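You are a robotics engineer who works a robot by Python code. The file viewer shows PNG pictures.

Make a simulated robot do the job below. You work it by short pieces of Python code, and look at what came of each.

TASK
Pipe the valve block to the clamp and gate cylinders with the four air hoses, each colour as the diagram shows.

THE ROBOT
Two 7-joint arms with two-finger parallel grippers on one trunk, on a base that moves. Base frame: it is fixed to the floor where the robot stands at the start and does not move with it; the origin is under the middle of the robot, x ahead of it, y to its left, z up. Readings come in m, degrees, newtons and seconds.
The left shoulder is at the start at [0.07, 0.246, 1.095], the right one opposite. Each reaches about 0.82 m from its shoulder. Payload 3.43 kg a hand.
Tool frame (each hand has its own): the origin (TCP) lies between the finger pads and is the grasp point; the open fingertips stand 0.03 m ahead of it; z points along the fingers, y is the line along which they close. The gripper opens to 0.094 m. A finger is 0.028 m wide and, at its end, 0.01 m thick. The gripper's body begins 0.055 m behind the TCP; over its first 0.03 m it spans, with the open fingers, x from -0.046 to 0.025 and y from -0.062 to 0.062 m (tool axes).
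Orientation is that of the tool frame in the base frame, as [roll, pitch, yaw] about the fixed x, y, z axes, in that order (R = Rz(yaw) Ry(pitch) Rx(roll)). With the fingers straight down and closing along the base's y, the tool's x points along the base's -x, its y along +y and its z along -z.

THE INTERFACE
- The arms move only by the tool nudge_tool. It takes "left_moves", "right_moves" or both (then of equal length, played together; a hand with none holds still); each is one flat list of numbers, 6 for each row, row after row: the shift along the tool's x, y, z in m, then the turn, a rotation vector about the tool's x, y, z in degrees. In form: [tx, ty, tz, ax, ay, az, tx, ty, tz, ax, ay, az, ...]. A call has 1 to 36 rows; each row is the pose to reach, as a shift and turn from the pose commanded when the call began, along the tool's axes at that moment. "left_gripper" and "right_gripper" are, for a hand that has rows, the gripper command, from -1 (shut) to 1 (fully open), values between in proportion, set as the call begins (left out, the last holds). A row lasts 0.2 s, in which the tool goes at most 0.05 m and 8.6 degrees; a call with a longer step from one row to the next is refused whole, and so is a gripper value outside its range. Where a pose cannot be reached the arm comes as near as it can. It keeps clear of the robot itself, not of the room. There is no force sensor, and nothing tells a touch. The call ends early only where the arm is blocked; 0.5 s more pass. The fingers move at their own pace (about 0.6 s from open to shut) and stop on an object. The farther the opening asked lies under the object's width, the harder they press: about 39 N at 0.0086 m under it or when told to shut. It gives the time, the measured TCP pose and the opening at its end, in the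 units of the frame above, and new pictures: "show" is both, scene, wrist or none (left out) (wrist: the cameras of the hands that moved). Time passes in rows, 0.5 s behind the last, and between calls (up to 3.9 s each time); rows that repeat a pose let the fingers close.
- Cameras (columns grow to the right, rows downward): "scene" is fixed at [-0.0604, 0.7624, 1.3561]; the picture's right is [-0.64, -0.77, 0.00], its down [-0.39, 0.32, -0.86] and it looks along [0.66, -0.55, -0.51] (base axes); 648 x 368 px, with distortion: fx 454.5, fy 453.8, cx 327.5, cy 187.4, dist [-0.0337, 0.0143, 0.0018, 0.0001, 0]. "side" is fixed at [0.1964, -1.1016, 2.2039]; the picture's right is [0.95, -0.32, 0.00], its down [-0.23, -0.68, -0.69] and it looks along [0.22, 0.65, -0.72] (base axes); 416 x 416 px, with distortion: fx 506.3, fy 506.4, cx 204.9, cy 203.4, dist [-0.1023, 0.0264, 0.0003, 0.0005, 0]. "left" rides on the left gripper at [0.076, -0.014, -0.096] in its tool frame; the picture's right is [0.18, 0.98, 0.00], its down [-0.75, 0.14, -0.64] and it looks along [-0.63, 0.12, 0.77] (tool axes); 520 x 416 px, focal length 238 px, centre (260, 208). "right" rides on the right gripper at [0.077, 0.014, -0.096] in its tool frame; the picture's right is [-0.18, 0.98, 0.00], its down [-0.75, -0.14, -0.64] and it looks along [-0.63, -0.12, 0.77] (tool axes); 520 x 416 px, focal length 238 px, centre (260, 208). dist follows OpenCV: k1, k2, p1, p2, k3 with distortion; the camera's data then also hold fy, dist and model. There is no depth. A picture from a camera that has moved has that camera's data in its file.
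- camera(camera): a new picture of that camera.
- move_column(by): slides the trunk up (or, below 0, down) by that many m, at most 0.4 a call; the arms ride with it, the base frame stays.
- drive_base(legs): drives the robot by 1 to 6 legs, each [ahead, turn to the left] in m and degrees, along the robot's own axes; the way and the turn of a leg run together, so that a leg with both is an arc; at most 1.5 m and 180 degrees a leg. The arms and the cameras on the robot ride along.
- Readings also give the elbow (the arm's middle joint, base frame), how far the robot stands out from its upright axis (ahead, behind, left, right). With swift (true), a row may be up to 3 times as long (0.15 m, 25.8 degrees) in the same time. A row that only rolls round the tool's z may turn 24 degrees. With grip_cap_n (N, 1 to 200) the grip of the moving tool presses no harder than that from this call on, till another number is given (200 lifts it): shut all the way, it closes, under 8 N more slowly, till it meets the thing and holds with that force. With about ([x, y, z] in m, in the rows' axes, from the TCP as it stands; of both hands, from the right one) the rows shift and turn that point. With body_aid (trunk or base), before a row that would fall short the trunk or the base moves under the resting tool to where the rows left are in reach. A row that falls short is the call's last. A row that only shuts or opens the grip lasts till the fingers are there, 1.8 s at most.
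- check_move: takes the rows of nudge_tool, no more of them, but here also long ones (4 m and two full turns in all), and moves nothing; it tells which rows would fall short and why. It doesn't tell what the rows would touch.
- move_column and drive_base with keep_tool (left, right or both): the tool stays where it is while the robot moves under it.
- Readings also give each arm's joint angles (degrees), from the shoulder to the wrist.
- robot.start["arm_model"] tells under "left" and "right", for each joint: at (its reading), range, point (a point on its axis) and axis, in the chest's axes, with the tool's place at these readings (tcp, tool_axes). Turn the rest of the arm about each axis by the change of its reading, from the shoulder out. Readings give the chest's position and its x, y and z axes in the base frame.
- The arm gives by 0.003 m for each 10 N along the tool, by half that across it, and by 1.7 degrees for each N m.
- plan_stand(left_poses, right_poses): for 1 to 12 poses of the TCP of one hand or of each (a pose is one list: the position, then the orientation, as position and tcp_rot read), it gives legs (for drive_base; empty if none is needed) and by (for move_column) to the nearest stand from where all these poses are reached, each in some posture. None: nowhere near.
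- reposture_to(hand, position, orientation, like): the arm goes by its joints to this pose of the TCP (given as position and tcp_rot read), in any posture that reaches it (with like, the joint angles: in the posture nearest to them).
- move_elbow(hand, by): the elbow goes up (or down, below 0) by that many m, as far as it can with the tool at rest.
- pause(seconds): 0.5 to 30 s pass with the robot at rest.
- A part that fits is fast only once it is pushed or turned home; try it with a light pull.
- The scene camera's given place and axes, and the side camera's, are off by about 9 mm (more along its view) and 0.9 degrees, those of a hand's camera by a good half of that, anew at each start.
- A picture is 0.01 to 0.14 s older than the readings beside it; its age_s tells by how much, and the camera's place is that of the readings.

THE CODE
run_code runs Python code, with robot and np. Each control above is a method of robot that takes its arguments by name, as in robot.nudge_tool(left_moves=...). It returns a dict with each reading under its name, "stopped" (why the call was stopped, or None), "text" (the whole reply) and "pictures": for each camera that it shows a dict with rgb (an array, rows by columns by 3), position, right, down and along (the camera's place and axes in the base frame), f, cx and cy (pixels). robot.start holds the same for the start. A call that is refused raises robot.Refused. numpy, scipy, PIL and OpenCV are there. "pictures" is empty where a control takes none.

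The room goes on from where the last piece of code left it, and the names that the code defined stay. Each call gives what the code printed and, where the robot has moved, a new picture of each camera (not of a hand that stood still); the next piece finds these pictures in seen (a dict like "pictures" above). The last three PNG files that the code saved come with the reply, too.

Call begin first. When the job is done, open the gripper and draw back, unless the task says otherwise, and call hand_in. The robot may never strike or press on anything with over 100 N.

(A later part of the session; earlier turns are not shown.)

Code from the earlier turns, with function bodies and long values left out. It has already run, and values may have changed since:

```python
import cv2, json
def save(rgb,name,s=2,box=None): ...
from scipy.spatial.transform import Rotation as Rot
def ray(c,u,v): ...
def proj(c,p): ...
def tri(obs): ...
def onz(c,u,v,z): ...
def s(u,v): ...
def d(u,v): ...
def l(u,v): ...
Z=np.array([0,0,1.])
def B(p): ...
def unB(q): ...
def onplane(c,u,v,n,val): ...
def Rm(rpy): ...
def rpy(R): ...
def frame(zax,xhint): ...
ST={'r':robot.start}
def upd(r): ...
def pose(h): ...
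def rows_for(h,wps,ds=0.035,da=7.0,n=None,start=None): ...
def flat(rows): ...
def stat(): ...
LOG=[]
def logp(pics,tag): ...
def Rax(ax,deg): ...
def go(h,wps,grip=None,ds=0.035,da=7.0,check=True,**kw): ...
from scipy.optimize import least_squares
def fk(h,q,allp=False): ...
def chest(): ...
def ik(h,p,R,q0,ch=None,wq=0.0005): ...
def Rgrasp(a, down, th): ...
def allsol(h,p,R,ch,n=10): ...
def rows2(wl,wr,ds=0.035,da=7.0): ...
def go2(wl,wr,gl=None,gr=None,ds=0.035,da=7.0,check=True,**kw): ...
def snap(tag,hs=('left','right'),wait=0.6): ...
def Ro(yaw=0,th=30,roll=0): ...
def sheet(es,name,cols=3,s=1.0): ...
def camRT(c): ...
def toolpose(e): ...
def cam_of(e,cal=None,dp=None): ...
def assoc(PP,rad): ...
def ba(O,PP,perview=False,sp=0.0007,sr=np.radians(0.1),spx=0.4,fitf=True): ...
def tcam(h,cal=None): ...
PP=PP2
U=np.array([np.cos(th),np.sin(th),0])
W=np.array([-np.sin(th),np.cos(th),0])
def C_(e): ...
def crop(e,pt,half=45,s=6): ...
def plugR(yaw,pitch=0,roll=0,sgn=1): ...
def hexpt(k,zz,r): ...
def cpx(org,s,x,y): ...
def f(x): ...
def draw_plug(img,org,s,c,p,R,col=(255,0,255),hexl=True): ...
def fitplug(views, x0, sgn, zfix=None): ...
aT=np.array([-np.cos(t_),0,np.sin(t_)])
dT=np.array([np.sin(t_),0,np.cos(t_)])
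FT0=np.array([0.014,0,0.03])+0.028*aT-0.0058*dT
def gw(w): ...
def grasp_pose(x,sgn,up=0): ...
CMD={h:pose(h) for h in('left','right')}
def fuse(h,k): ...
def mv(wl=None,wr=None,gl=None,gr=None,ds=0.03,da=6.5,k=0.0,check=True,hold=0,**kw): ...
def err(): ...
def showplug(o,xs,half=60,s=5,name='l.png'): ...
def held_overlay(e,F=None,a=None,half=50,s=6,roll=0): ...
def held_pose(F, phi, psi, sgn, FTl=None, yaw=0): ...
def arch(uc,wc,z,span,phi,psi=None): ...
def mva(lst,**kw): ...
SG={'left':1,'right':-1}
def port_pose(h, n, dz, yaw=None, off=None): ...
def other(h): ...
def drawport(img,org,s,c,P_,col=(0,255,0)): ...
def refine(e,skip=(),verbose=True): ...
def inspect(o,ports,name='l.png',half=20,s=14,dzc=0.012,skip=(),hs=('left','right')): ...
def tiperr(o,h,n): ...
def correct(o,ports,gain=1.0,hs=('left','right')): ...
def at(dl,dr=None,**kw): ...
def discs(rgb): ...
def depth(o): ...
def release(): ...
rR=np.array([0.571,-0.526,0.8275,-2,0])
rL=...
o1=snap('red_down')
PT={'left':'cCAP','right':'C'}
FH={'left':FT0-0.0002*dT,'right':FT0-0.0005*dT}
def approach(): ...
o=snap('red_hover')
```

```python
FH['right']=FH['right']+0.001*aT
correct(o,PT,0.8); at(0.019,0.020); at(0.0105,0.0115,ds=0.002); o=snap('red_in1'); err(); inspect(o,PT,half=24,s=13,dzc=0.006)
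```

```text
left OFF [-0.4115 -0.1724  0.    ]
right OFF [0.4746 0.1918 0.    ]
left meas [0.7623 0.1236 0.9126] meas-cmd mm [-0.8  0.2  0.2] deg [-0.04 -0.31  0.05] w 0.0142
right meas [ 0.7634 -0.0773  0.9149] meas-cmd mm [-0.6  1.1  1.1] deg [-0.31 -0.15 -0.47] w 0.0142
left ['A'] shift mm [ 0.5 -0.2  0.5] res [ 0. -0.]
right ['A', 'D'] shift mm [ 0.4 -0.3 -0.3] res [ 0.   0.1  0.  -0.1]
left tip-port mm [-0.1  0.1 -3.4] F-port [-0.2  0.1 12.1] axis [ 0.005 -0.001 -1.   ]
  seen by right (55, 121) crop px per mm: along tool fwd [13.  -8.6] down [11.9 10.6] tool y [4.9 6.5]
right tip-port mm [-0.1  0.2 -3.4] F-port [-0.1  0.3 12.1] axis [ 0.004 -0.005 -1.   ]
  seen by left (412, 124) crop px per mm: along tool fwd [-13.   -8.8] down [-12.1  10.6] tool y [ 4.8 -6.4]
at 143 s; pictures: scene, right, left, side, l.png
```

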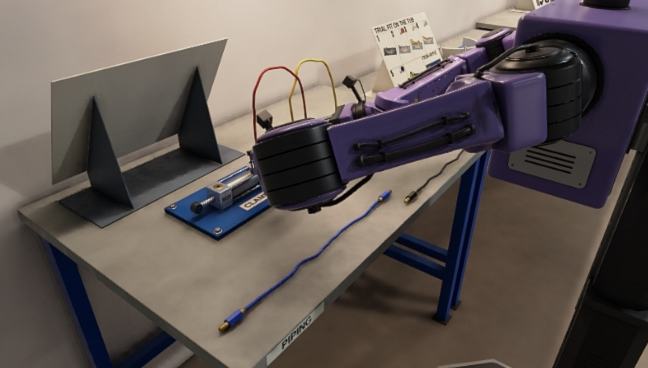

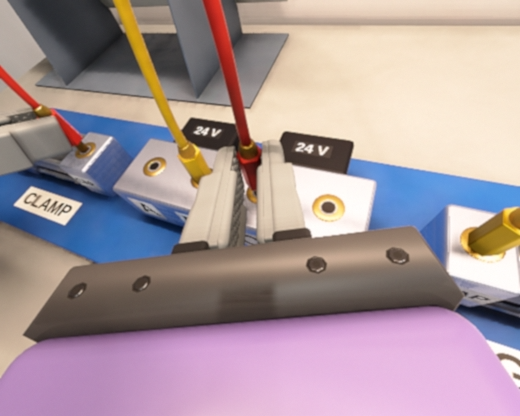

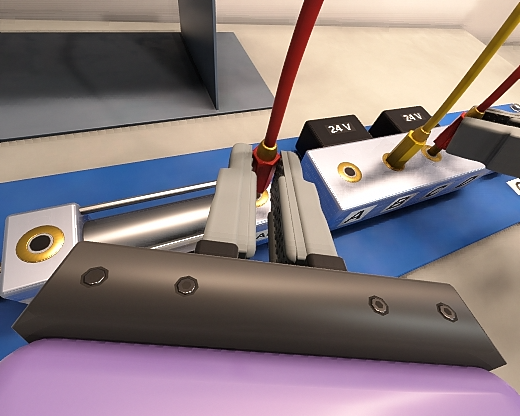

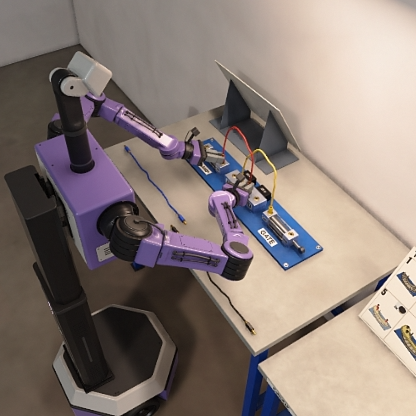

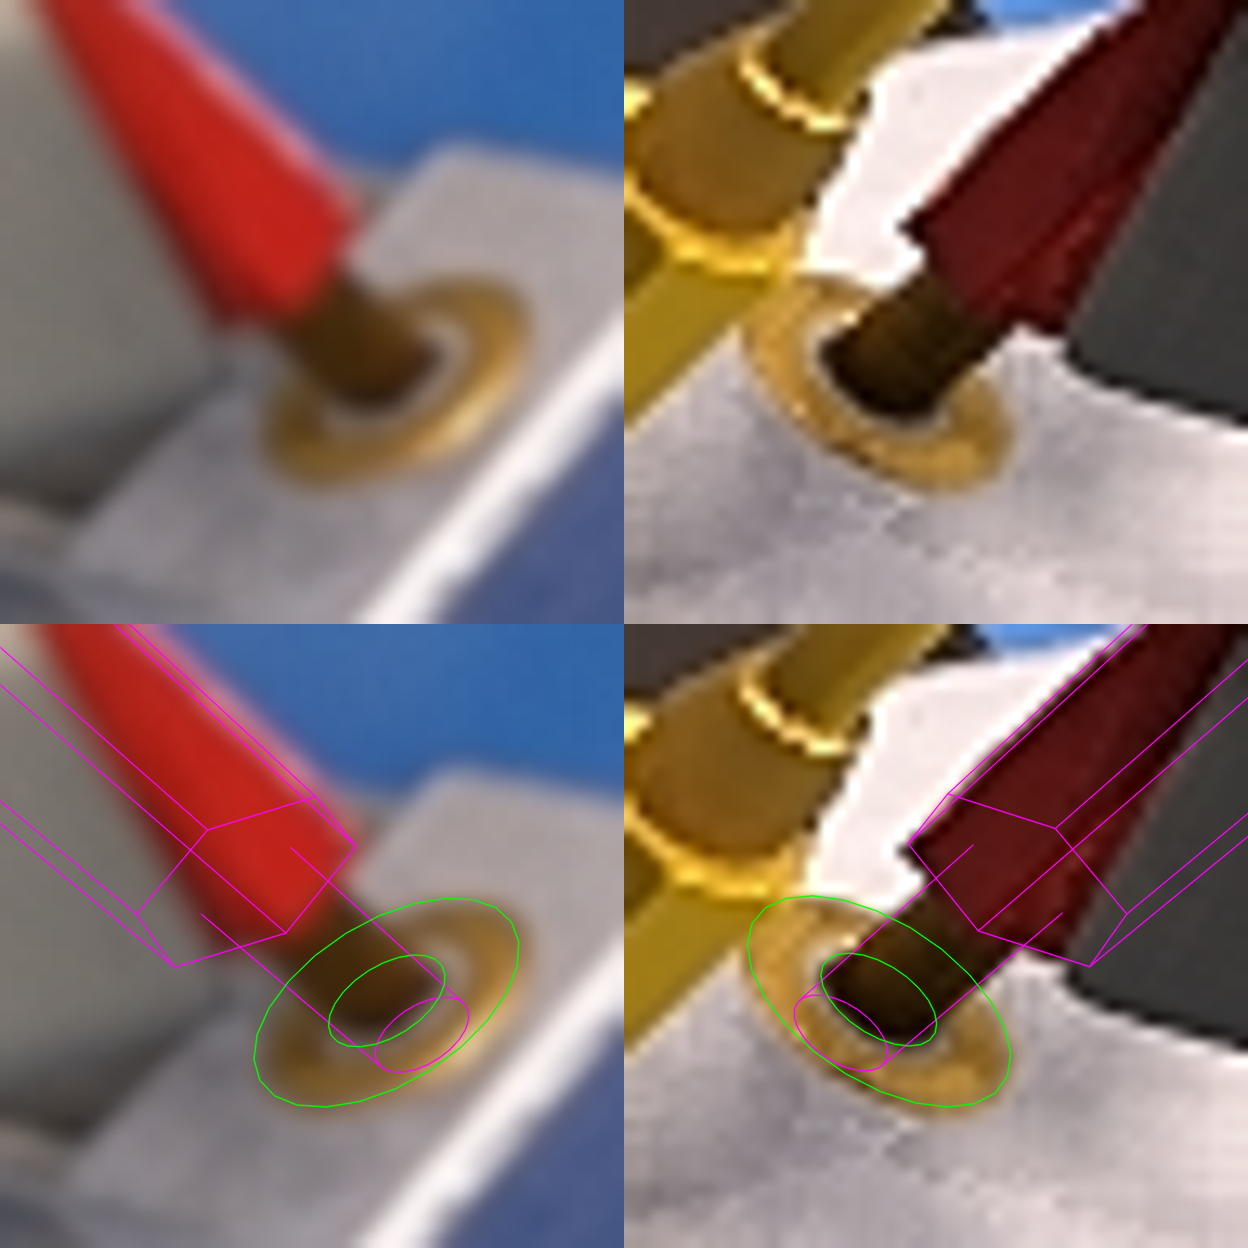

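```python
at(0.001,0.002,ds=0.002); at(-0.008,-0.007,ds=0.0015); o=snap('red_in2'); err(); inspect(o,PT,half=24,s=13,dzc=0.006); depth(o)
```

```text
left meas [0.7624 0.1249 0.9018] meas-cmd mm [-0.7  1.5  7.9] deg [-0.33 -1.39  0.22] w 0.0142
right meas [ 0.7627 -0.0793  0.9034] meas-cmd mm [-1.2 -0.9  8.1] deg [ 0.2  -1.12 -0.28] w 0.0142
left ['A'] shift mm [0.4 0.1 0.2] res [-0. -0.]
right ['A', 'D'] shift mm [0.2 0.7 0. ] res [-0.   0.  -0.  -0.1]
left tip-port mm [ -0.3   0.6 -14.9] F-port [-0.6  0.7  0.6] axis [ 0.023 -0.005 -1.   ]
  seen by right (46, 112) crop px per mm: along tool fwd [12.8 -8.6] down [11.7 10.6] tool y [4.8 6.3]
right tip-port mm [ -0.1   0.1 -14.9] F-port [-0.4  0.1  0.6] axis [ 0.019  0.003 -1.   ]
  seen by left (423, 115) crop px per mm: along tool fwd [-12.9  -8.8] down [-11.9  10.7] tool y [ 4.6 -6.2]
    left F-port mm [-0.6  0.7  0.6]    right F-port mm [-0.4  0.1  0.6]  tilt 0.0027
at 147 s; pictures: scene, right, left, side, l.png
```

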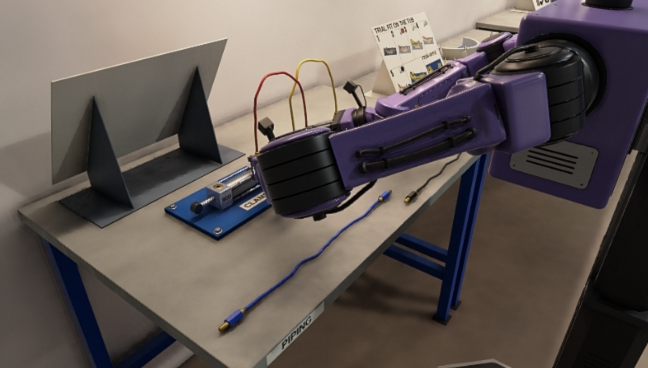

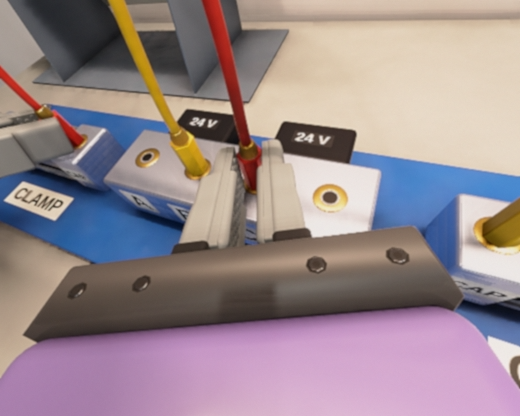

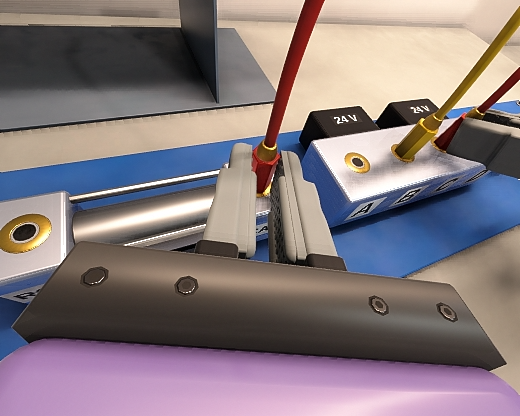

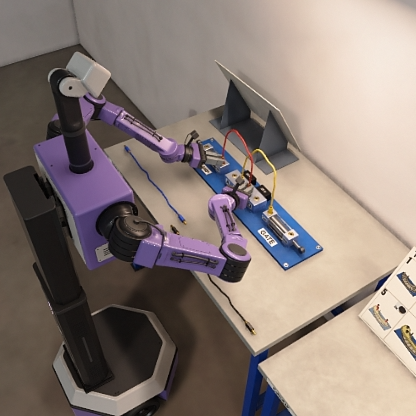

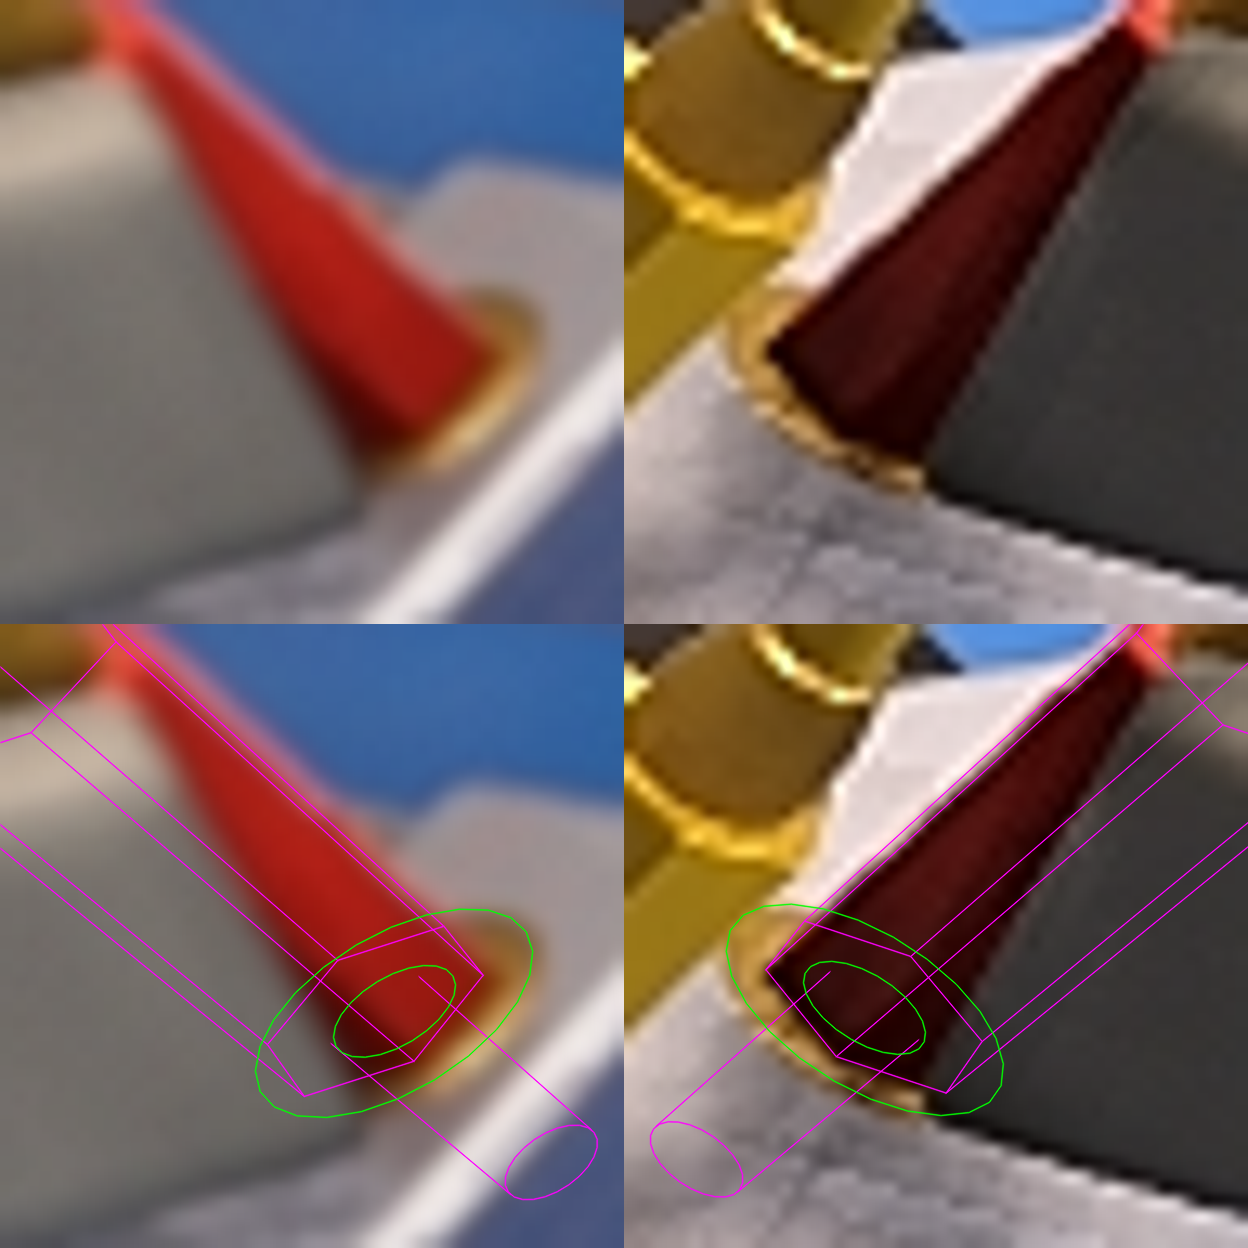

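```python
def pulltest(tag,zl,zr):
    at(zl,zr,ds=0.003); at(zl+0.0035,zr+0.0035,ds=0.002); o=snap(tag+'_pull'); print('pull'); depth(o); err()
    inspect(o,PT,half=24,s=13,dzc=0.006)
    ok=all(B(o[h]['tp'][0]+o[h]['tp'][1]@FH[h]-PP[PT[h]])[2]<0.0016 for h in PT)
    at(zl-0.0007,zr-0.0007,ds=0.002); return ok
ok=pulltest('red',0.0,0.001); print(ok)
if ok: release()
e=[e for e in LOG if e['tag']=='red_pre']
print('blkL tip',B(onz(C_(e[0]),392,171,0.8275)),'blueR tip',B(onz(C_(e[0]),347,140,0.8275)),'blkR tip',B(onz(C_(e[1]),155,174,0.8275)))
```

```text
pull
    left F-port mm [-0.1  0.2  0.5]    right F-port mm [0.1 0.2 0.6]  tilt -0.0018
left meas [0.7639 0.1244 0.9022] meas-cmd mm [ 0.7  1.1 -3.2] deg [0.21 0.45 0.07] w 0.0142
right meas [ 0.7639 -0.0769  0.9037] meas-cmd mm [-0.1  1.5 -3.1] deg [-0.33  0.62 -0.03] w 0.0142
left ['A'] shift mm [-0.1 -0.6  0.6] res [ 0. -0.]
right ['A', 'D'] shift mm [-0.2 -0.3 -0.1] res [-0. -0.  0.  0.]
left tip-port mm [ -0.2   0.2 -15. ] F-port [-0.1  0.2  0.5] axis [-0.008  0.004 -1.   ]
  seen by right (45, 111) crop px per mm: along tool fwd [13.  -8.5] down [12.  10.4] tool y [4.9 6.5]
right tip-port mm [ -0.1   0.1 -14.9] F-port [0.1 0.2 0.6] axis [-0.011 -0.006 -1.   ]
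  seen by left (424, 114) crop px per mm: along tool fwd [-13.1  -8.7] down [-12.3  10.5] tool y [ 4.8 -6.5]
True
left meas [0.7634 0.1233 0.9019] meas-cmd mm [ 0.2 -0.   0.7] deg [0.17 0.03 0.04] w 0.0262
right meas [ 0.764  -0.0779  0.9034] meas-cmd mm [0.  0.6 0.8] deg [-0.17  0.03 -0.11] w 0.0263
blkL tip [ 0.4742 -0.0262  0.8275] blueR tip [ 0.5247 -0.0502  0.8275] blkR tip [ 0.478  -0.5463  0.8275]
at 154 s; pictures: scene, right, left, side, l.png
```

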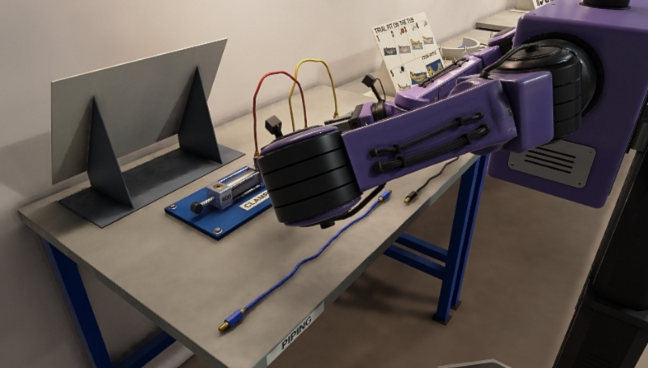

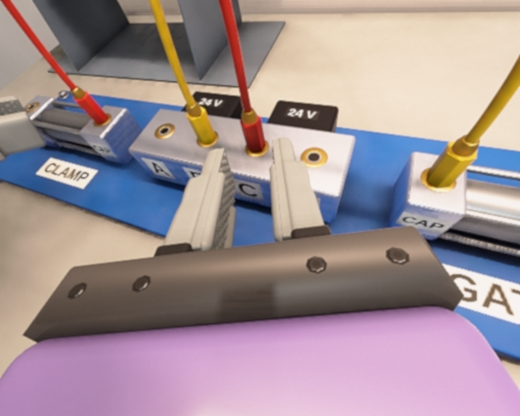

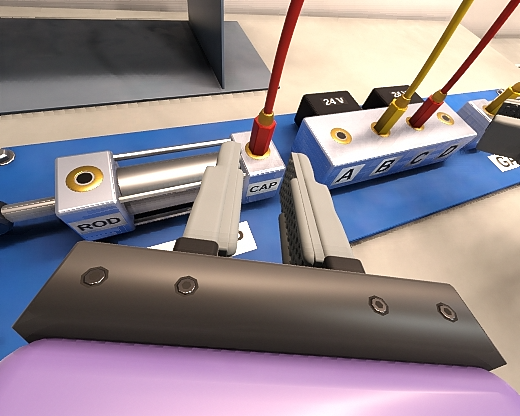

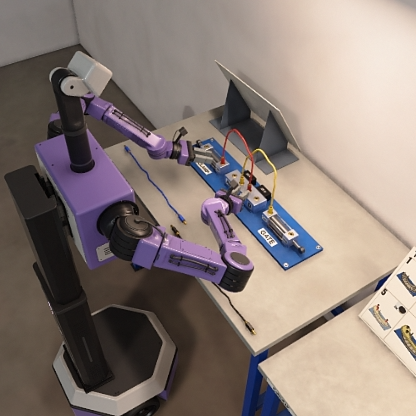

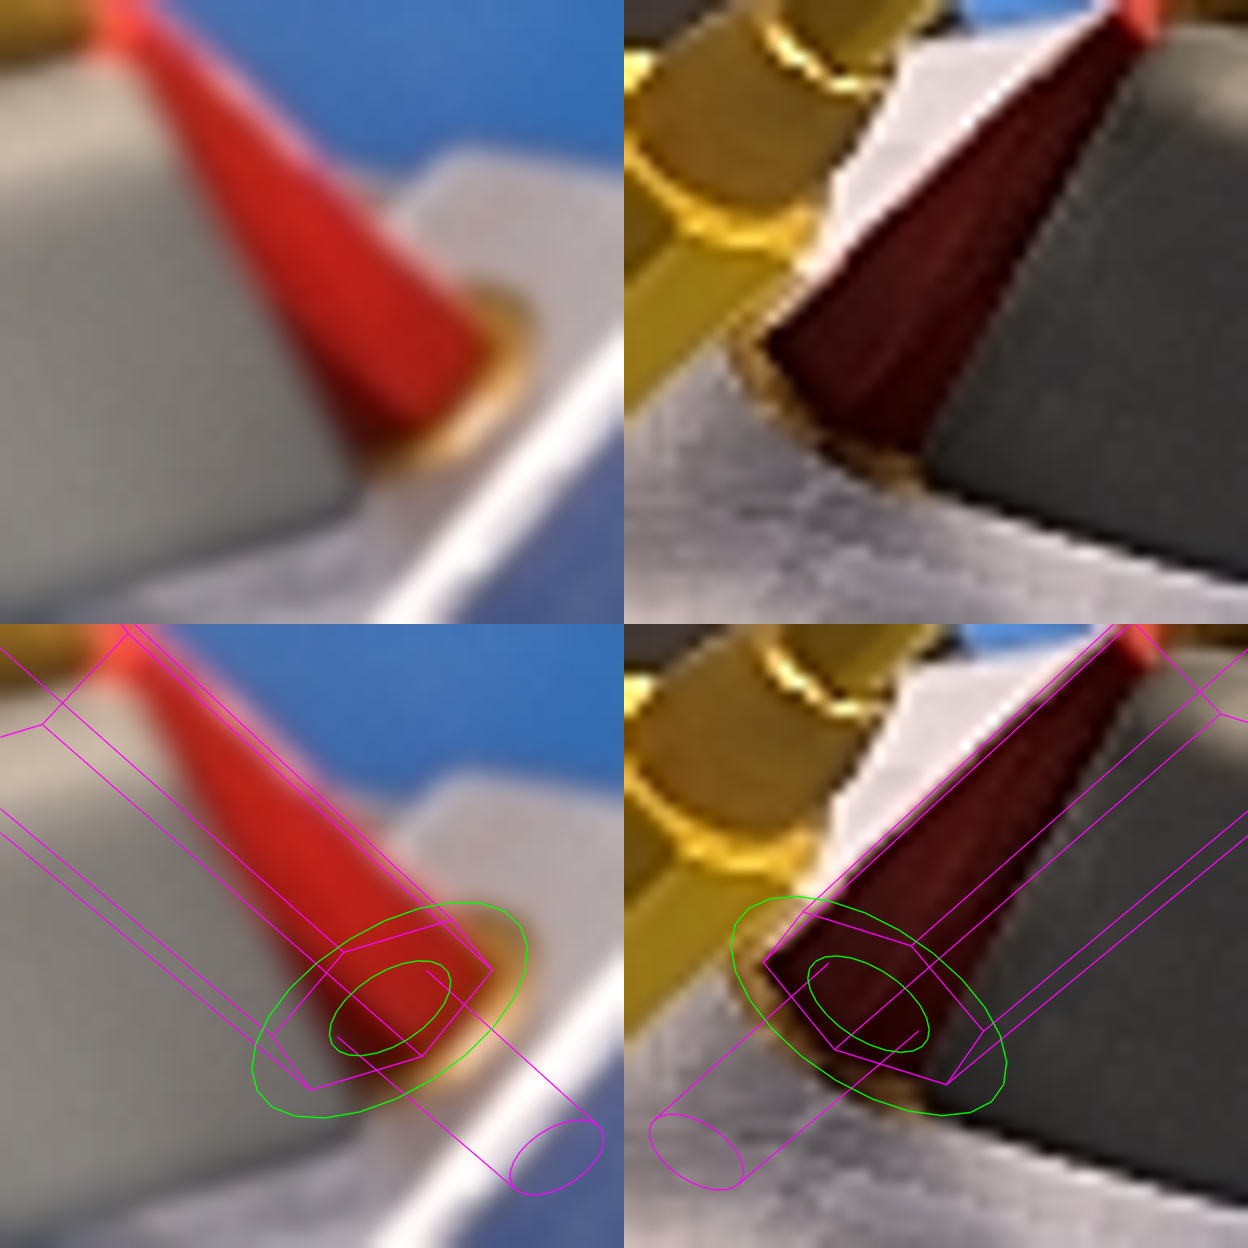

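```python
fuse('left',0.3); fuse('right',0.3)
r=mva([(0.70,0.03,0.955,0.25,90),(0.64,0.10,0.96,0.35,60),(0.57,0.18,0.94,0.44,30),(0.525,0.211,0.89,0.486,0)],ds=0.025,da=6.5); err()
bL=np.array([0.526,0.455,0.8275,0,0]); bR=np.array([0.525,-0.034,0.8275,0,0])
r=mv([grasp_pose(bL,1,0.04)],[grasp_pose(bR,-1,0.04)],gl=gw(0.034),gr=gw(0.034),ds=0.012); o=snap('blue_pre'); err(); stat()
showplug(o,(bL,bR),half=50,s=7)
```

```text
left meas [0.5258 0.4297 0.9171] meas-cmd mm [ 0.8  0.8 -0.1] deg [-0.1   0.09  0.  ] w 0.0262
right meas [ 0.5233 -0.0065  0.9168] meas-cmd mm [-1.7  0.4 -0.4] deg [-0.   -0.    0.07] w 0.0263
left meas [0.5279 0.4297 0.8942] meas-cmd mm [ 1.9 -0.2 -0.5] deg [-0.1   0.09  0.  ] w 0.0341
right meas [ 0.5232 -0.0074  0.8946] meas-cmd mm [-1.8  1.5 -0.1] deg [-0.   -0.    0.17] w 0.0346
left B [0.5279 0.4297 0.8942] z [-0.002  0.34  -0.94 ] x [-0.001 -0.94  -0.34 ] w 0.0341 q [53.3, 92.4, 105.2, 119.2, 33.3, 97.2, -86.8] elb [0.238 0.49  1.189]
right B [ 0.5232 -0.0074  0.8946] z [ 0.001 -0.342 -0.94 ] x [-0.003  0.94  -0.342] w 0.0346 q [89.7, -0.7, 71.6, 91.9, 53.7, 111.6, -33.5] elb [ 0.513 -0.262  1.178]
t 160.8 base [ 0.1533 -0.0488] 13.7 chest z 1.1908 [-0.769, 0.071]
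left (214, 82)
right (204, 79)
at 161 s; pictures: scene, right, left, side, l.png
```

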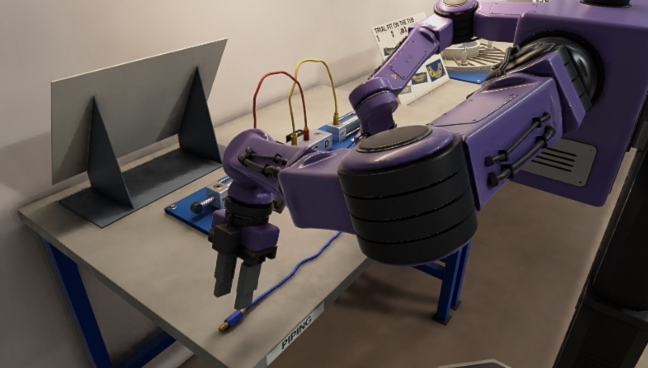

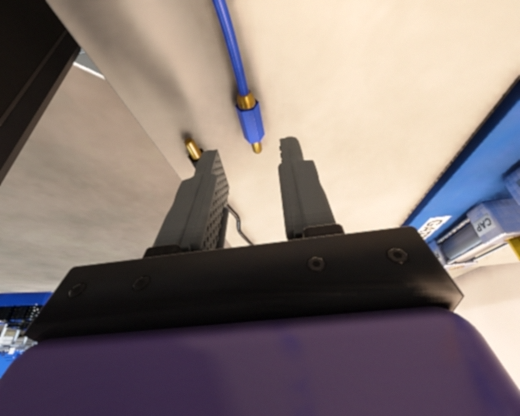

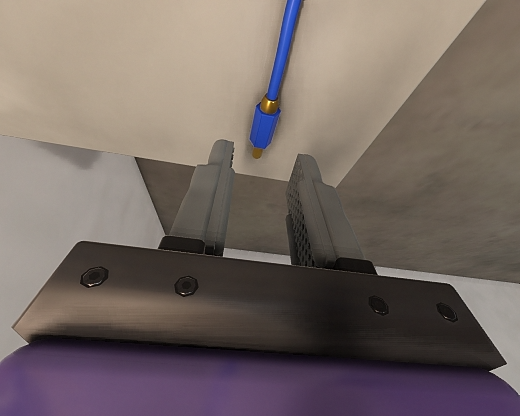

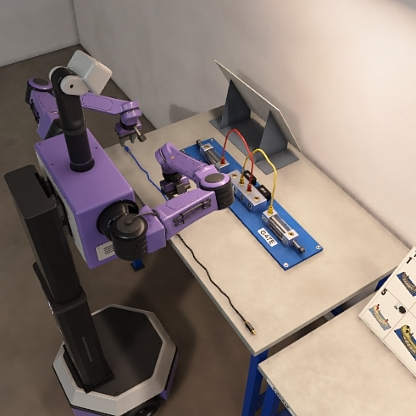

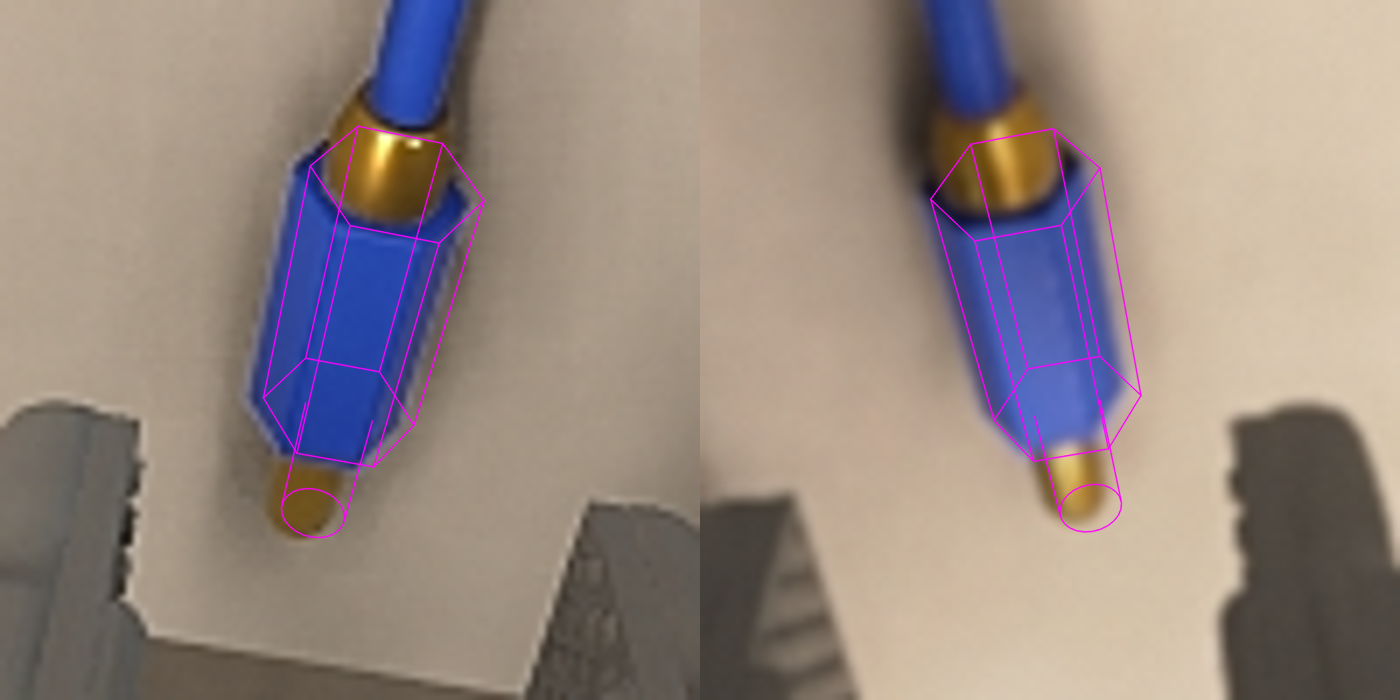

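```python
bL=fitplug([(o['left'],(214,82),7,{('r',0):(294,166),('r',1):(333,226),('r',2):(425,243),('r',3):(468,198),('f',0):(247,397),('f',1):(280,454),('f',2):(359,467),('f',3):(398,424)})],bL[:3],1,zfix=0.8275)
bR=fitplug([(o['right'],(204,79),7,{('r',0):(219,187),('r',1):(261,229),('r',2):(349,213),('r',3):(387,157),('f',0):(283,411),('f',1):(320,452),('f',2):(394,440),('f',3):(426,387)})],bR[:3],-1,zfix=0.8275)
bL[2]=bR[2]=0.8275; fuse('left',0.4); fuse('right',0.4)
r=mv([grasp_pose(bL,1,0.015),grasp_pose(bL,1,0.0005)],[grasp_pose(bR,-1,0.015),grasp_pose(bR,-1,0.0005)],ds=0.006); o1=snap('blue_down'); err()
sheet([held_overlay(o1[h],half=45,s=7)[1] for h in('left','right')],'l.png',2)
```

```text
plug [ 0.5277  0.4552  0.8275 -0.4267 -0.9698] rms px 0.11382971727513141
plug [ 0.5238 -0.0327  0.8275 -0.5678  0.0903] rms px 0.13570224933393155
left meas [0.5275 0.4302 0.8546] meas-cmd mm [-0.   0.1 -0.6] deg [-0.1   0.09  0.03] w 0.0341
right meas [ 0.5243 -0.0068  0.8547] meas-cmd mm [ 0.2  0.8 -0.5] deg [0.   0.09 0.1 ] w 0.0346
at 163 s; pictures: scene, right, left, side, l.png
```

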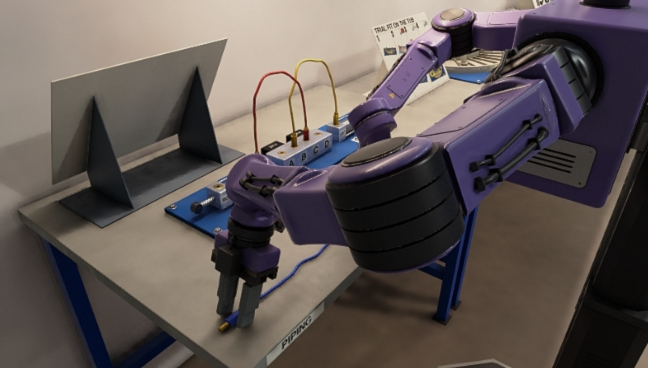

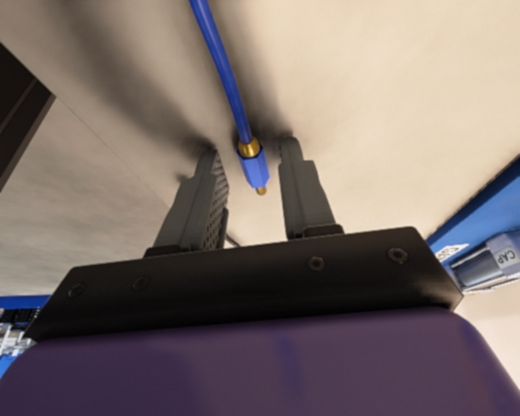

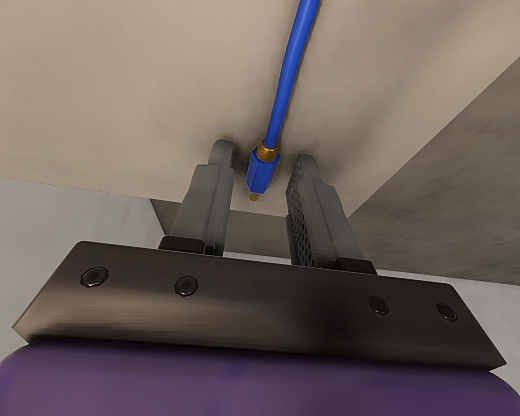

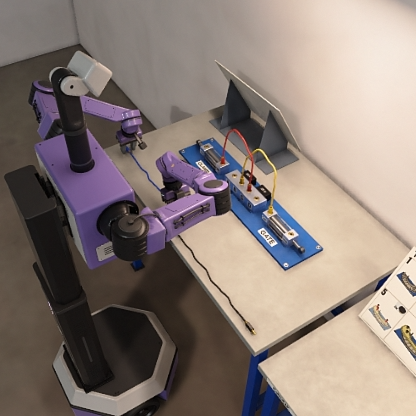

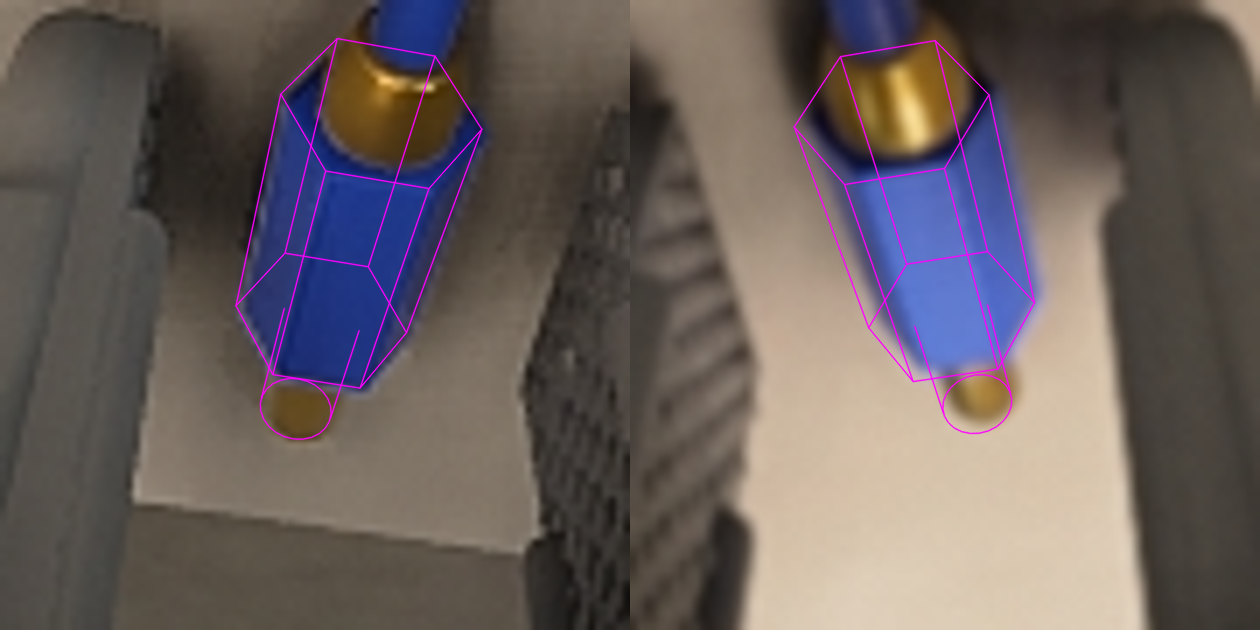

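```python
bR[1]+=0.0008
r=mv([CMD['left']],[grasp_pose(bR,-1,0.0001)],hold=1)
r=mv([CMD['left']],[CMD['right']],gl=-1,gr=-1,hold=4); err()
assert 0.012<ST['r']['left_gripper_width']<0.017 and 0.012<ST['r']['right_gripper_width']<0.017
r=mv([grasp_pose(bL,1,0.02)],[grasp_pose(bR,-1,0.02)],ds=0.01)
r=mva([(0.535,0.21,0.89,0.475,10),(0.56,0.19,0.93,0.45,30),(0.59,0.17,0.94,0.41,45),(0.63,0.15,0.95,0.36,60)],ds=0.02,da=5)
r=mva([(0.665,0.14,0.95,0.31,75),(0.70,0.13,0.95,0.26,90)],ds=0.02,da=5); err(); stat()
fuse('left',0.25); fuse('right',0.25)
PT={'left':'cROD','right':'A'}; OFF={'left':np.zeros(3),'right':np.zeros(3)}; FH={'left':FT0-0.0002*dT,'right':FT0.copy()}
approach(); o=snap('blue_hover'); err(); inspect(o,PT,half=24,s=13)
```

```text
left meas [0.5265 0.4301 0.8532] meas-cmd mm [-1.  0. -2.] deg [-0.1   0.09  0.03] w 0.0142
right meas [ 0.5236 -0.0052  0.8532] meas-cmd mm [-0.4  1.6 -1.6] deg [0.   0.09 0.1 ] w 0.0144
left meas [0.671  0.2602 0.9751] meas-cmd mm [-1.8  0.2 -0. ] deg [-0.03  0.1  -0.03] w 0.0142
right meas [ 0.673  -0.0006  0.976 ] meas-cmd mm [ 0.2 -0.6  0.9] deg [ 0.21 -0.    0.03] w 0.0144
left B [0.671  0.2602 0.9751] z [ 0.939 -0.001 -0.344] x [0.344 0.    0.939] w 0.0142 q [130.8, 72.5, 17.2, 131.2, -29.9, 58.8, 100.2] elb [0.308 0.473 1.227]
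right B [ 0.673  -0.0006  0.976 ] z [ 0.94   0.002 -0.342] x [ 0.342 -0.003  0.94 ] w 0.0144 q [73.7, 13.2, 80.0, 105.8, -35.6, 112.9, 63.1] elb [ 0.5   -0.333  1.098]
t 173.5 base [ 0.1533 -0.0488] 13.7 chest z 1.1846 [-0.769, 0.071]
left meas [0.7643 0.2454 0.9298] meas-cmd mm [0.7 1.8 1.3] deg [-0.1  -0.06 -0.02] w 0.0142
right meas [0.7648 0.0162 0.929 ] meas-cmd mm [ 1.3 -1.1 -0. ] deg [-0.17  0.03 -0.11] w 0.0144
left ['A'] shift mm [-0.1 -0.3  0.4] res [ 0. -0.]
right [] shift mm [0. 0. 0.] res []
left tip-port mm [ 0.3  1.3 12.4] F-port [ 0.3  1.3 27.9] axis [ 0.001 -0.001 -1.   ]
  seen by right (43, 123) crop px per mm: along tool fwd [12.9 -8.3] down [12.7 10.5] tool y [4.1 6.1]
right tip-port mm [ 1.5 -1.2 11.3] F-port [ 1.5 -1.2 26.8] axis [-0.001 -0.003 -1.   ]
  seen by left (422, 127) crop px per mm: along tool fwd [-12.7  -8.3] down [-12.4  10.2] tool y [ 4. -6.]
at 178 s; pictures: scene, right, left, side, l.png
```

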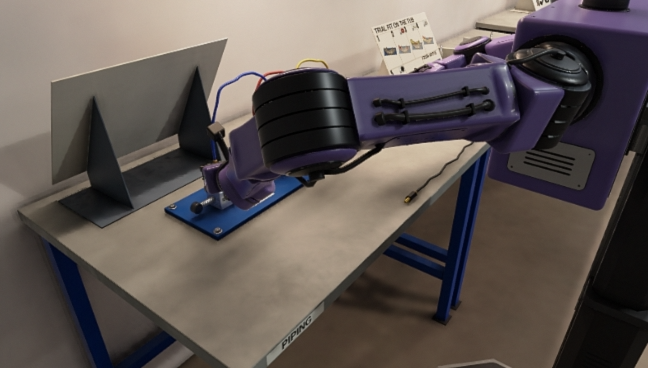

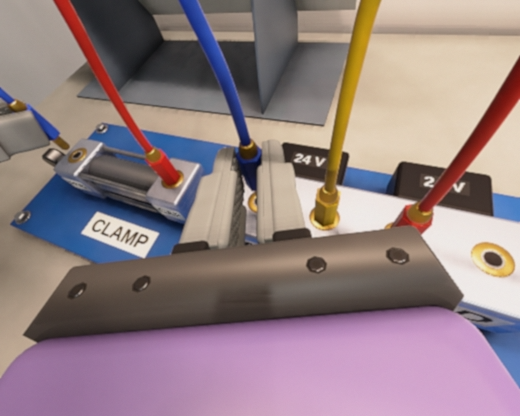

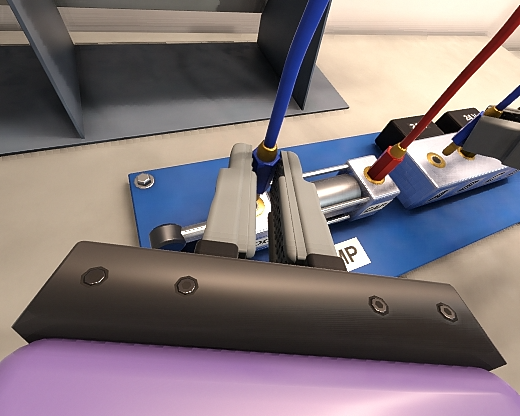

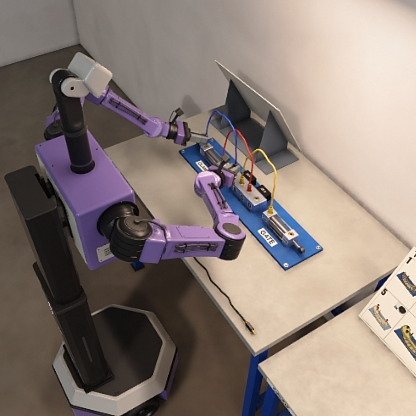

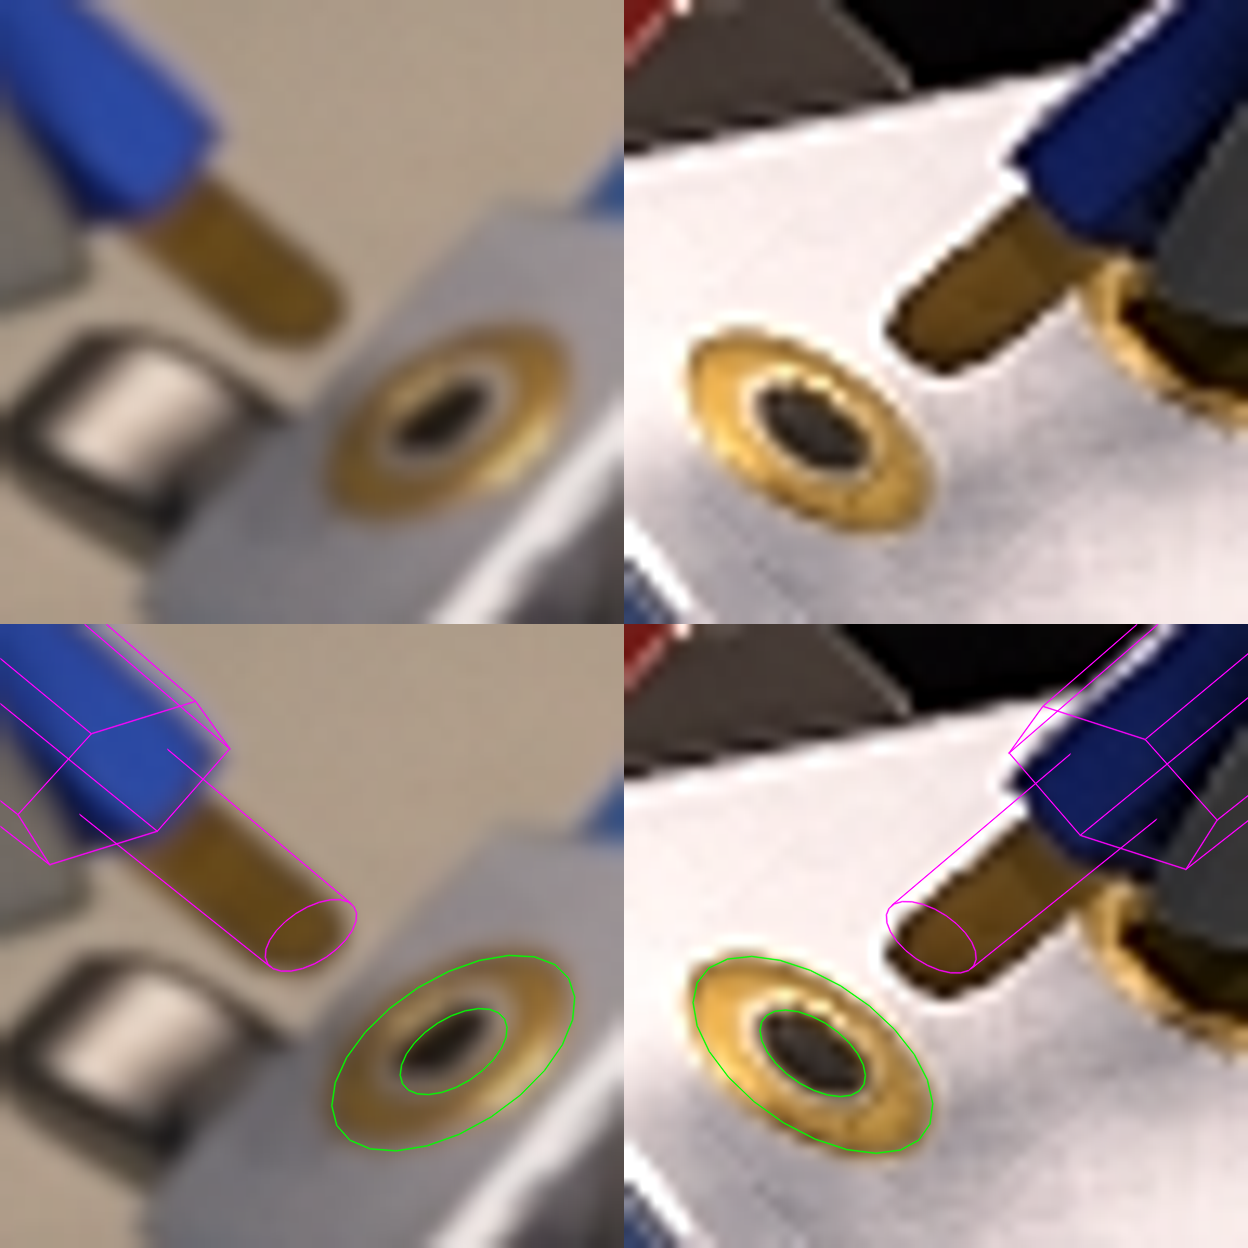

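```python
def guided(e,n):
    c=cam_of(e); uv=proj(c,PP[n]); rad=max(np.linalg.norm(proj(c,PP[n]+v*0.0044)-uv) for v in(U,W))
    if not(rad+4<uv[0]<516-rad and rad+4<uv[1]<412-rad) or (PP[n]-c['position'])@c['along']<0.05: return None
    # rectify the port face: 0.1 mm per pixel
    g=np.linspace(-0.008,0.008,161); X,Y_=np.meshgrid(g,g); Pts=PP[n]+X[...,None]*U+Y_[...,None]*W
    q=Pts-c['position']; zc=q@c['along']; mu=(c['cx']+c['f']*(q@c['right'])/zc).astype(np.float32); mv_=(c['cy']+c['f']*(q@c['down'])/zc).astype(np.float32)
    G=cv2.remap(np.asarray(e['c']['rgb'])[...,0].astype(np.float32),mu,mv_,cv2.INTER_CUBIC)
    rr=np.hypot(X,Y_); lo=np.percentile(G[rr<0.003],15); hi=np.median(G[(rr>0.0055)&(rr<0.0075)])
    if lo>0.6*hi: return None
    nn,lab,st,cen=cv2.connectedComponentsWithStats((G<(lo+hi)/2).astype(np.uint8)); k=lab[80,80]
    if k==0: return None
    x,y,w,hh,a=st[k]
    if not(2500<a<7500) or x==0 or y==0 or x+w==161 or y+hh==161 or a<0.68*w*hh: return None
    return proj(c,PP[n]+(cen[k][0]-80)*1e-4*U+(cen[k][1]-80)*1e-4*W)
FREE=['cROD','A','D','gROD']
def refine(e,skip=(),verbose=True):
    e['tp']=toolpose(e); M=[]
    for n in FREE:
        if n==PT[e['cam']]: continue
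        uv=guided(e,n)
        if uv is not None: M.append((n,uv))
    def f(x):
        cc=cam_of(e,None,x); return np.concatenate([(proj(cc,PP[n])-uv)/0.2 for n,uv in M]+[x/np.array([0.0007]*3+[0.0012]*3)])
    s_=least_squares(f,np.zeros(6),x_scale=0.001,loss='soft_l1',f_scale=2); x=s_.x; p,R=e['tp']
    e['tp']=(p+x[:3],Rot.from_rotvec(x[3:]).as_matrix()@R)
    if verbose: print(e['cam'],[n for n,_ in M],'shift mm',(B(x[:3])*1000).round(1),'res',(s_.fun[:-6]*0.2).round(1))
inspect(o,PT,half=24,s=13)
def own(o,name='r.png'):
    ims=[]
    for h in('left','right'):
        p,R=o[h]['tp']; c=C_(o[h]); a,org=crop(o[h],PP[PT[h]]+0.004*Z,26,12); draw_plug(a,org,12,c,p+R@FH[h],R@frame(aT,[0,1,0]),hexl=False); drawport(a,org,12,c,PP[PT[h]]); ims.append(a)
    sheet(ims,name,2)
own(o)
```

```text
left ['A'] shift mm [ 0.  -0.2  0.4] res [ 0. -0.]
right ['cROD', 'D'] shift mm [-0.1  0.  -1.1] res [ 0.1 -0.1 -0.   0.1]
left tip-port mm [ 0.4  1.3 12.3] F-port [ 0.4  1.3 27.8] axis [ 0.001 -0.001 -1.   ]
  seen by right (42, 123) crop px per mm: along tool fwd [13.  -8.3] down [12.8 10.5] tool y [4.1 6.1]
right tip-port mm [ 1.4 -1.2 10.2] F-port [ 1.4 -1.1 25.7] axis [-0.002 -0.003 -1.   ]
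  seen by left (422, 127) crop px per mm: along tool fwd [-12.6  -8.3] down [-12.4  10.2] tool y [ 4.1 -6. ]
at 178 s; pictures: l.png, r.png
```

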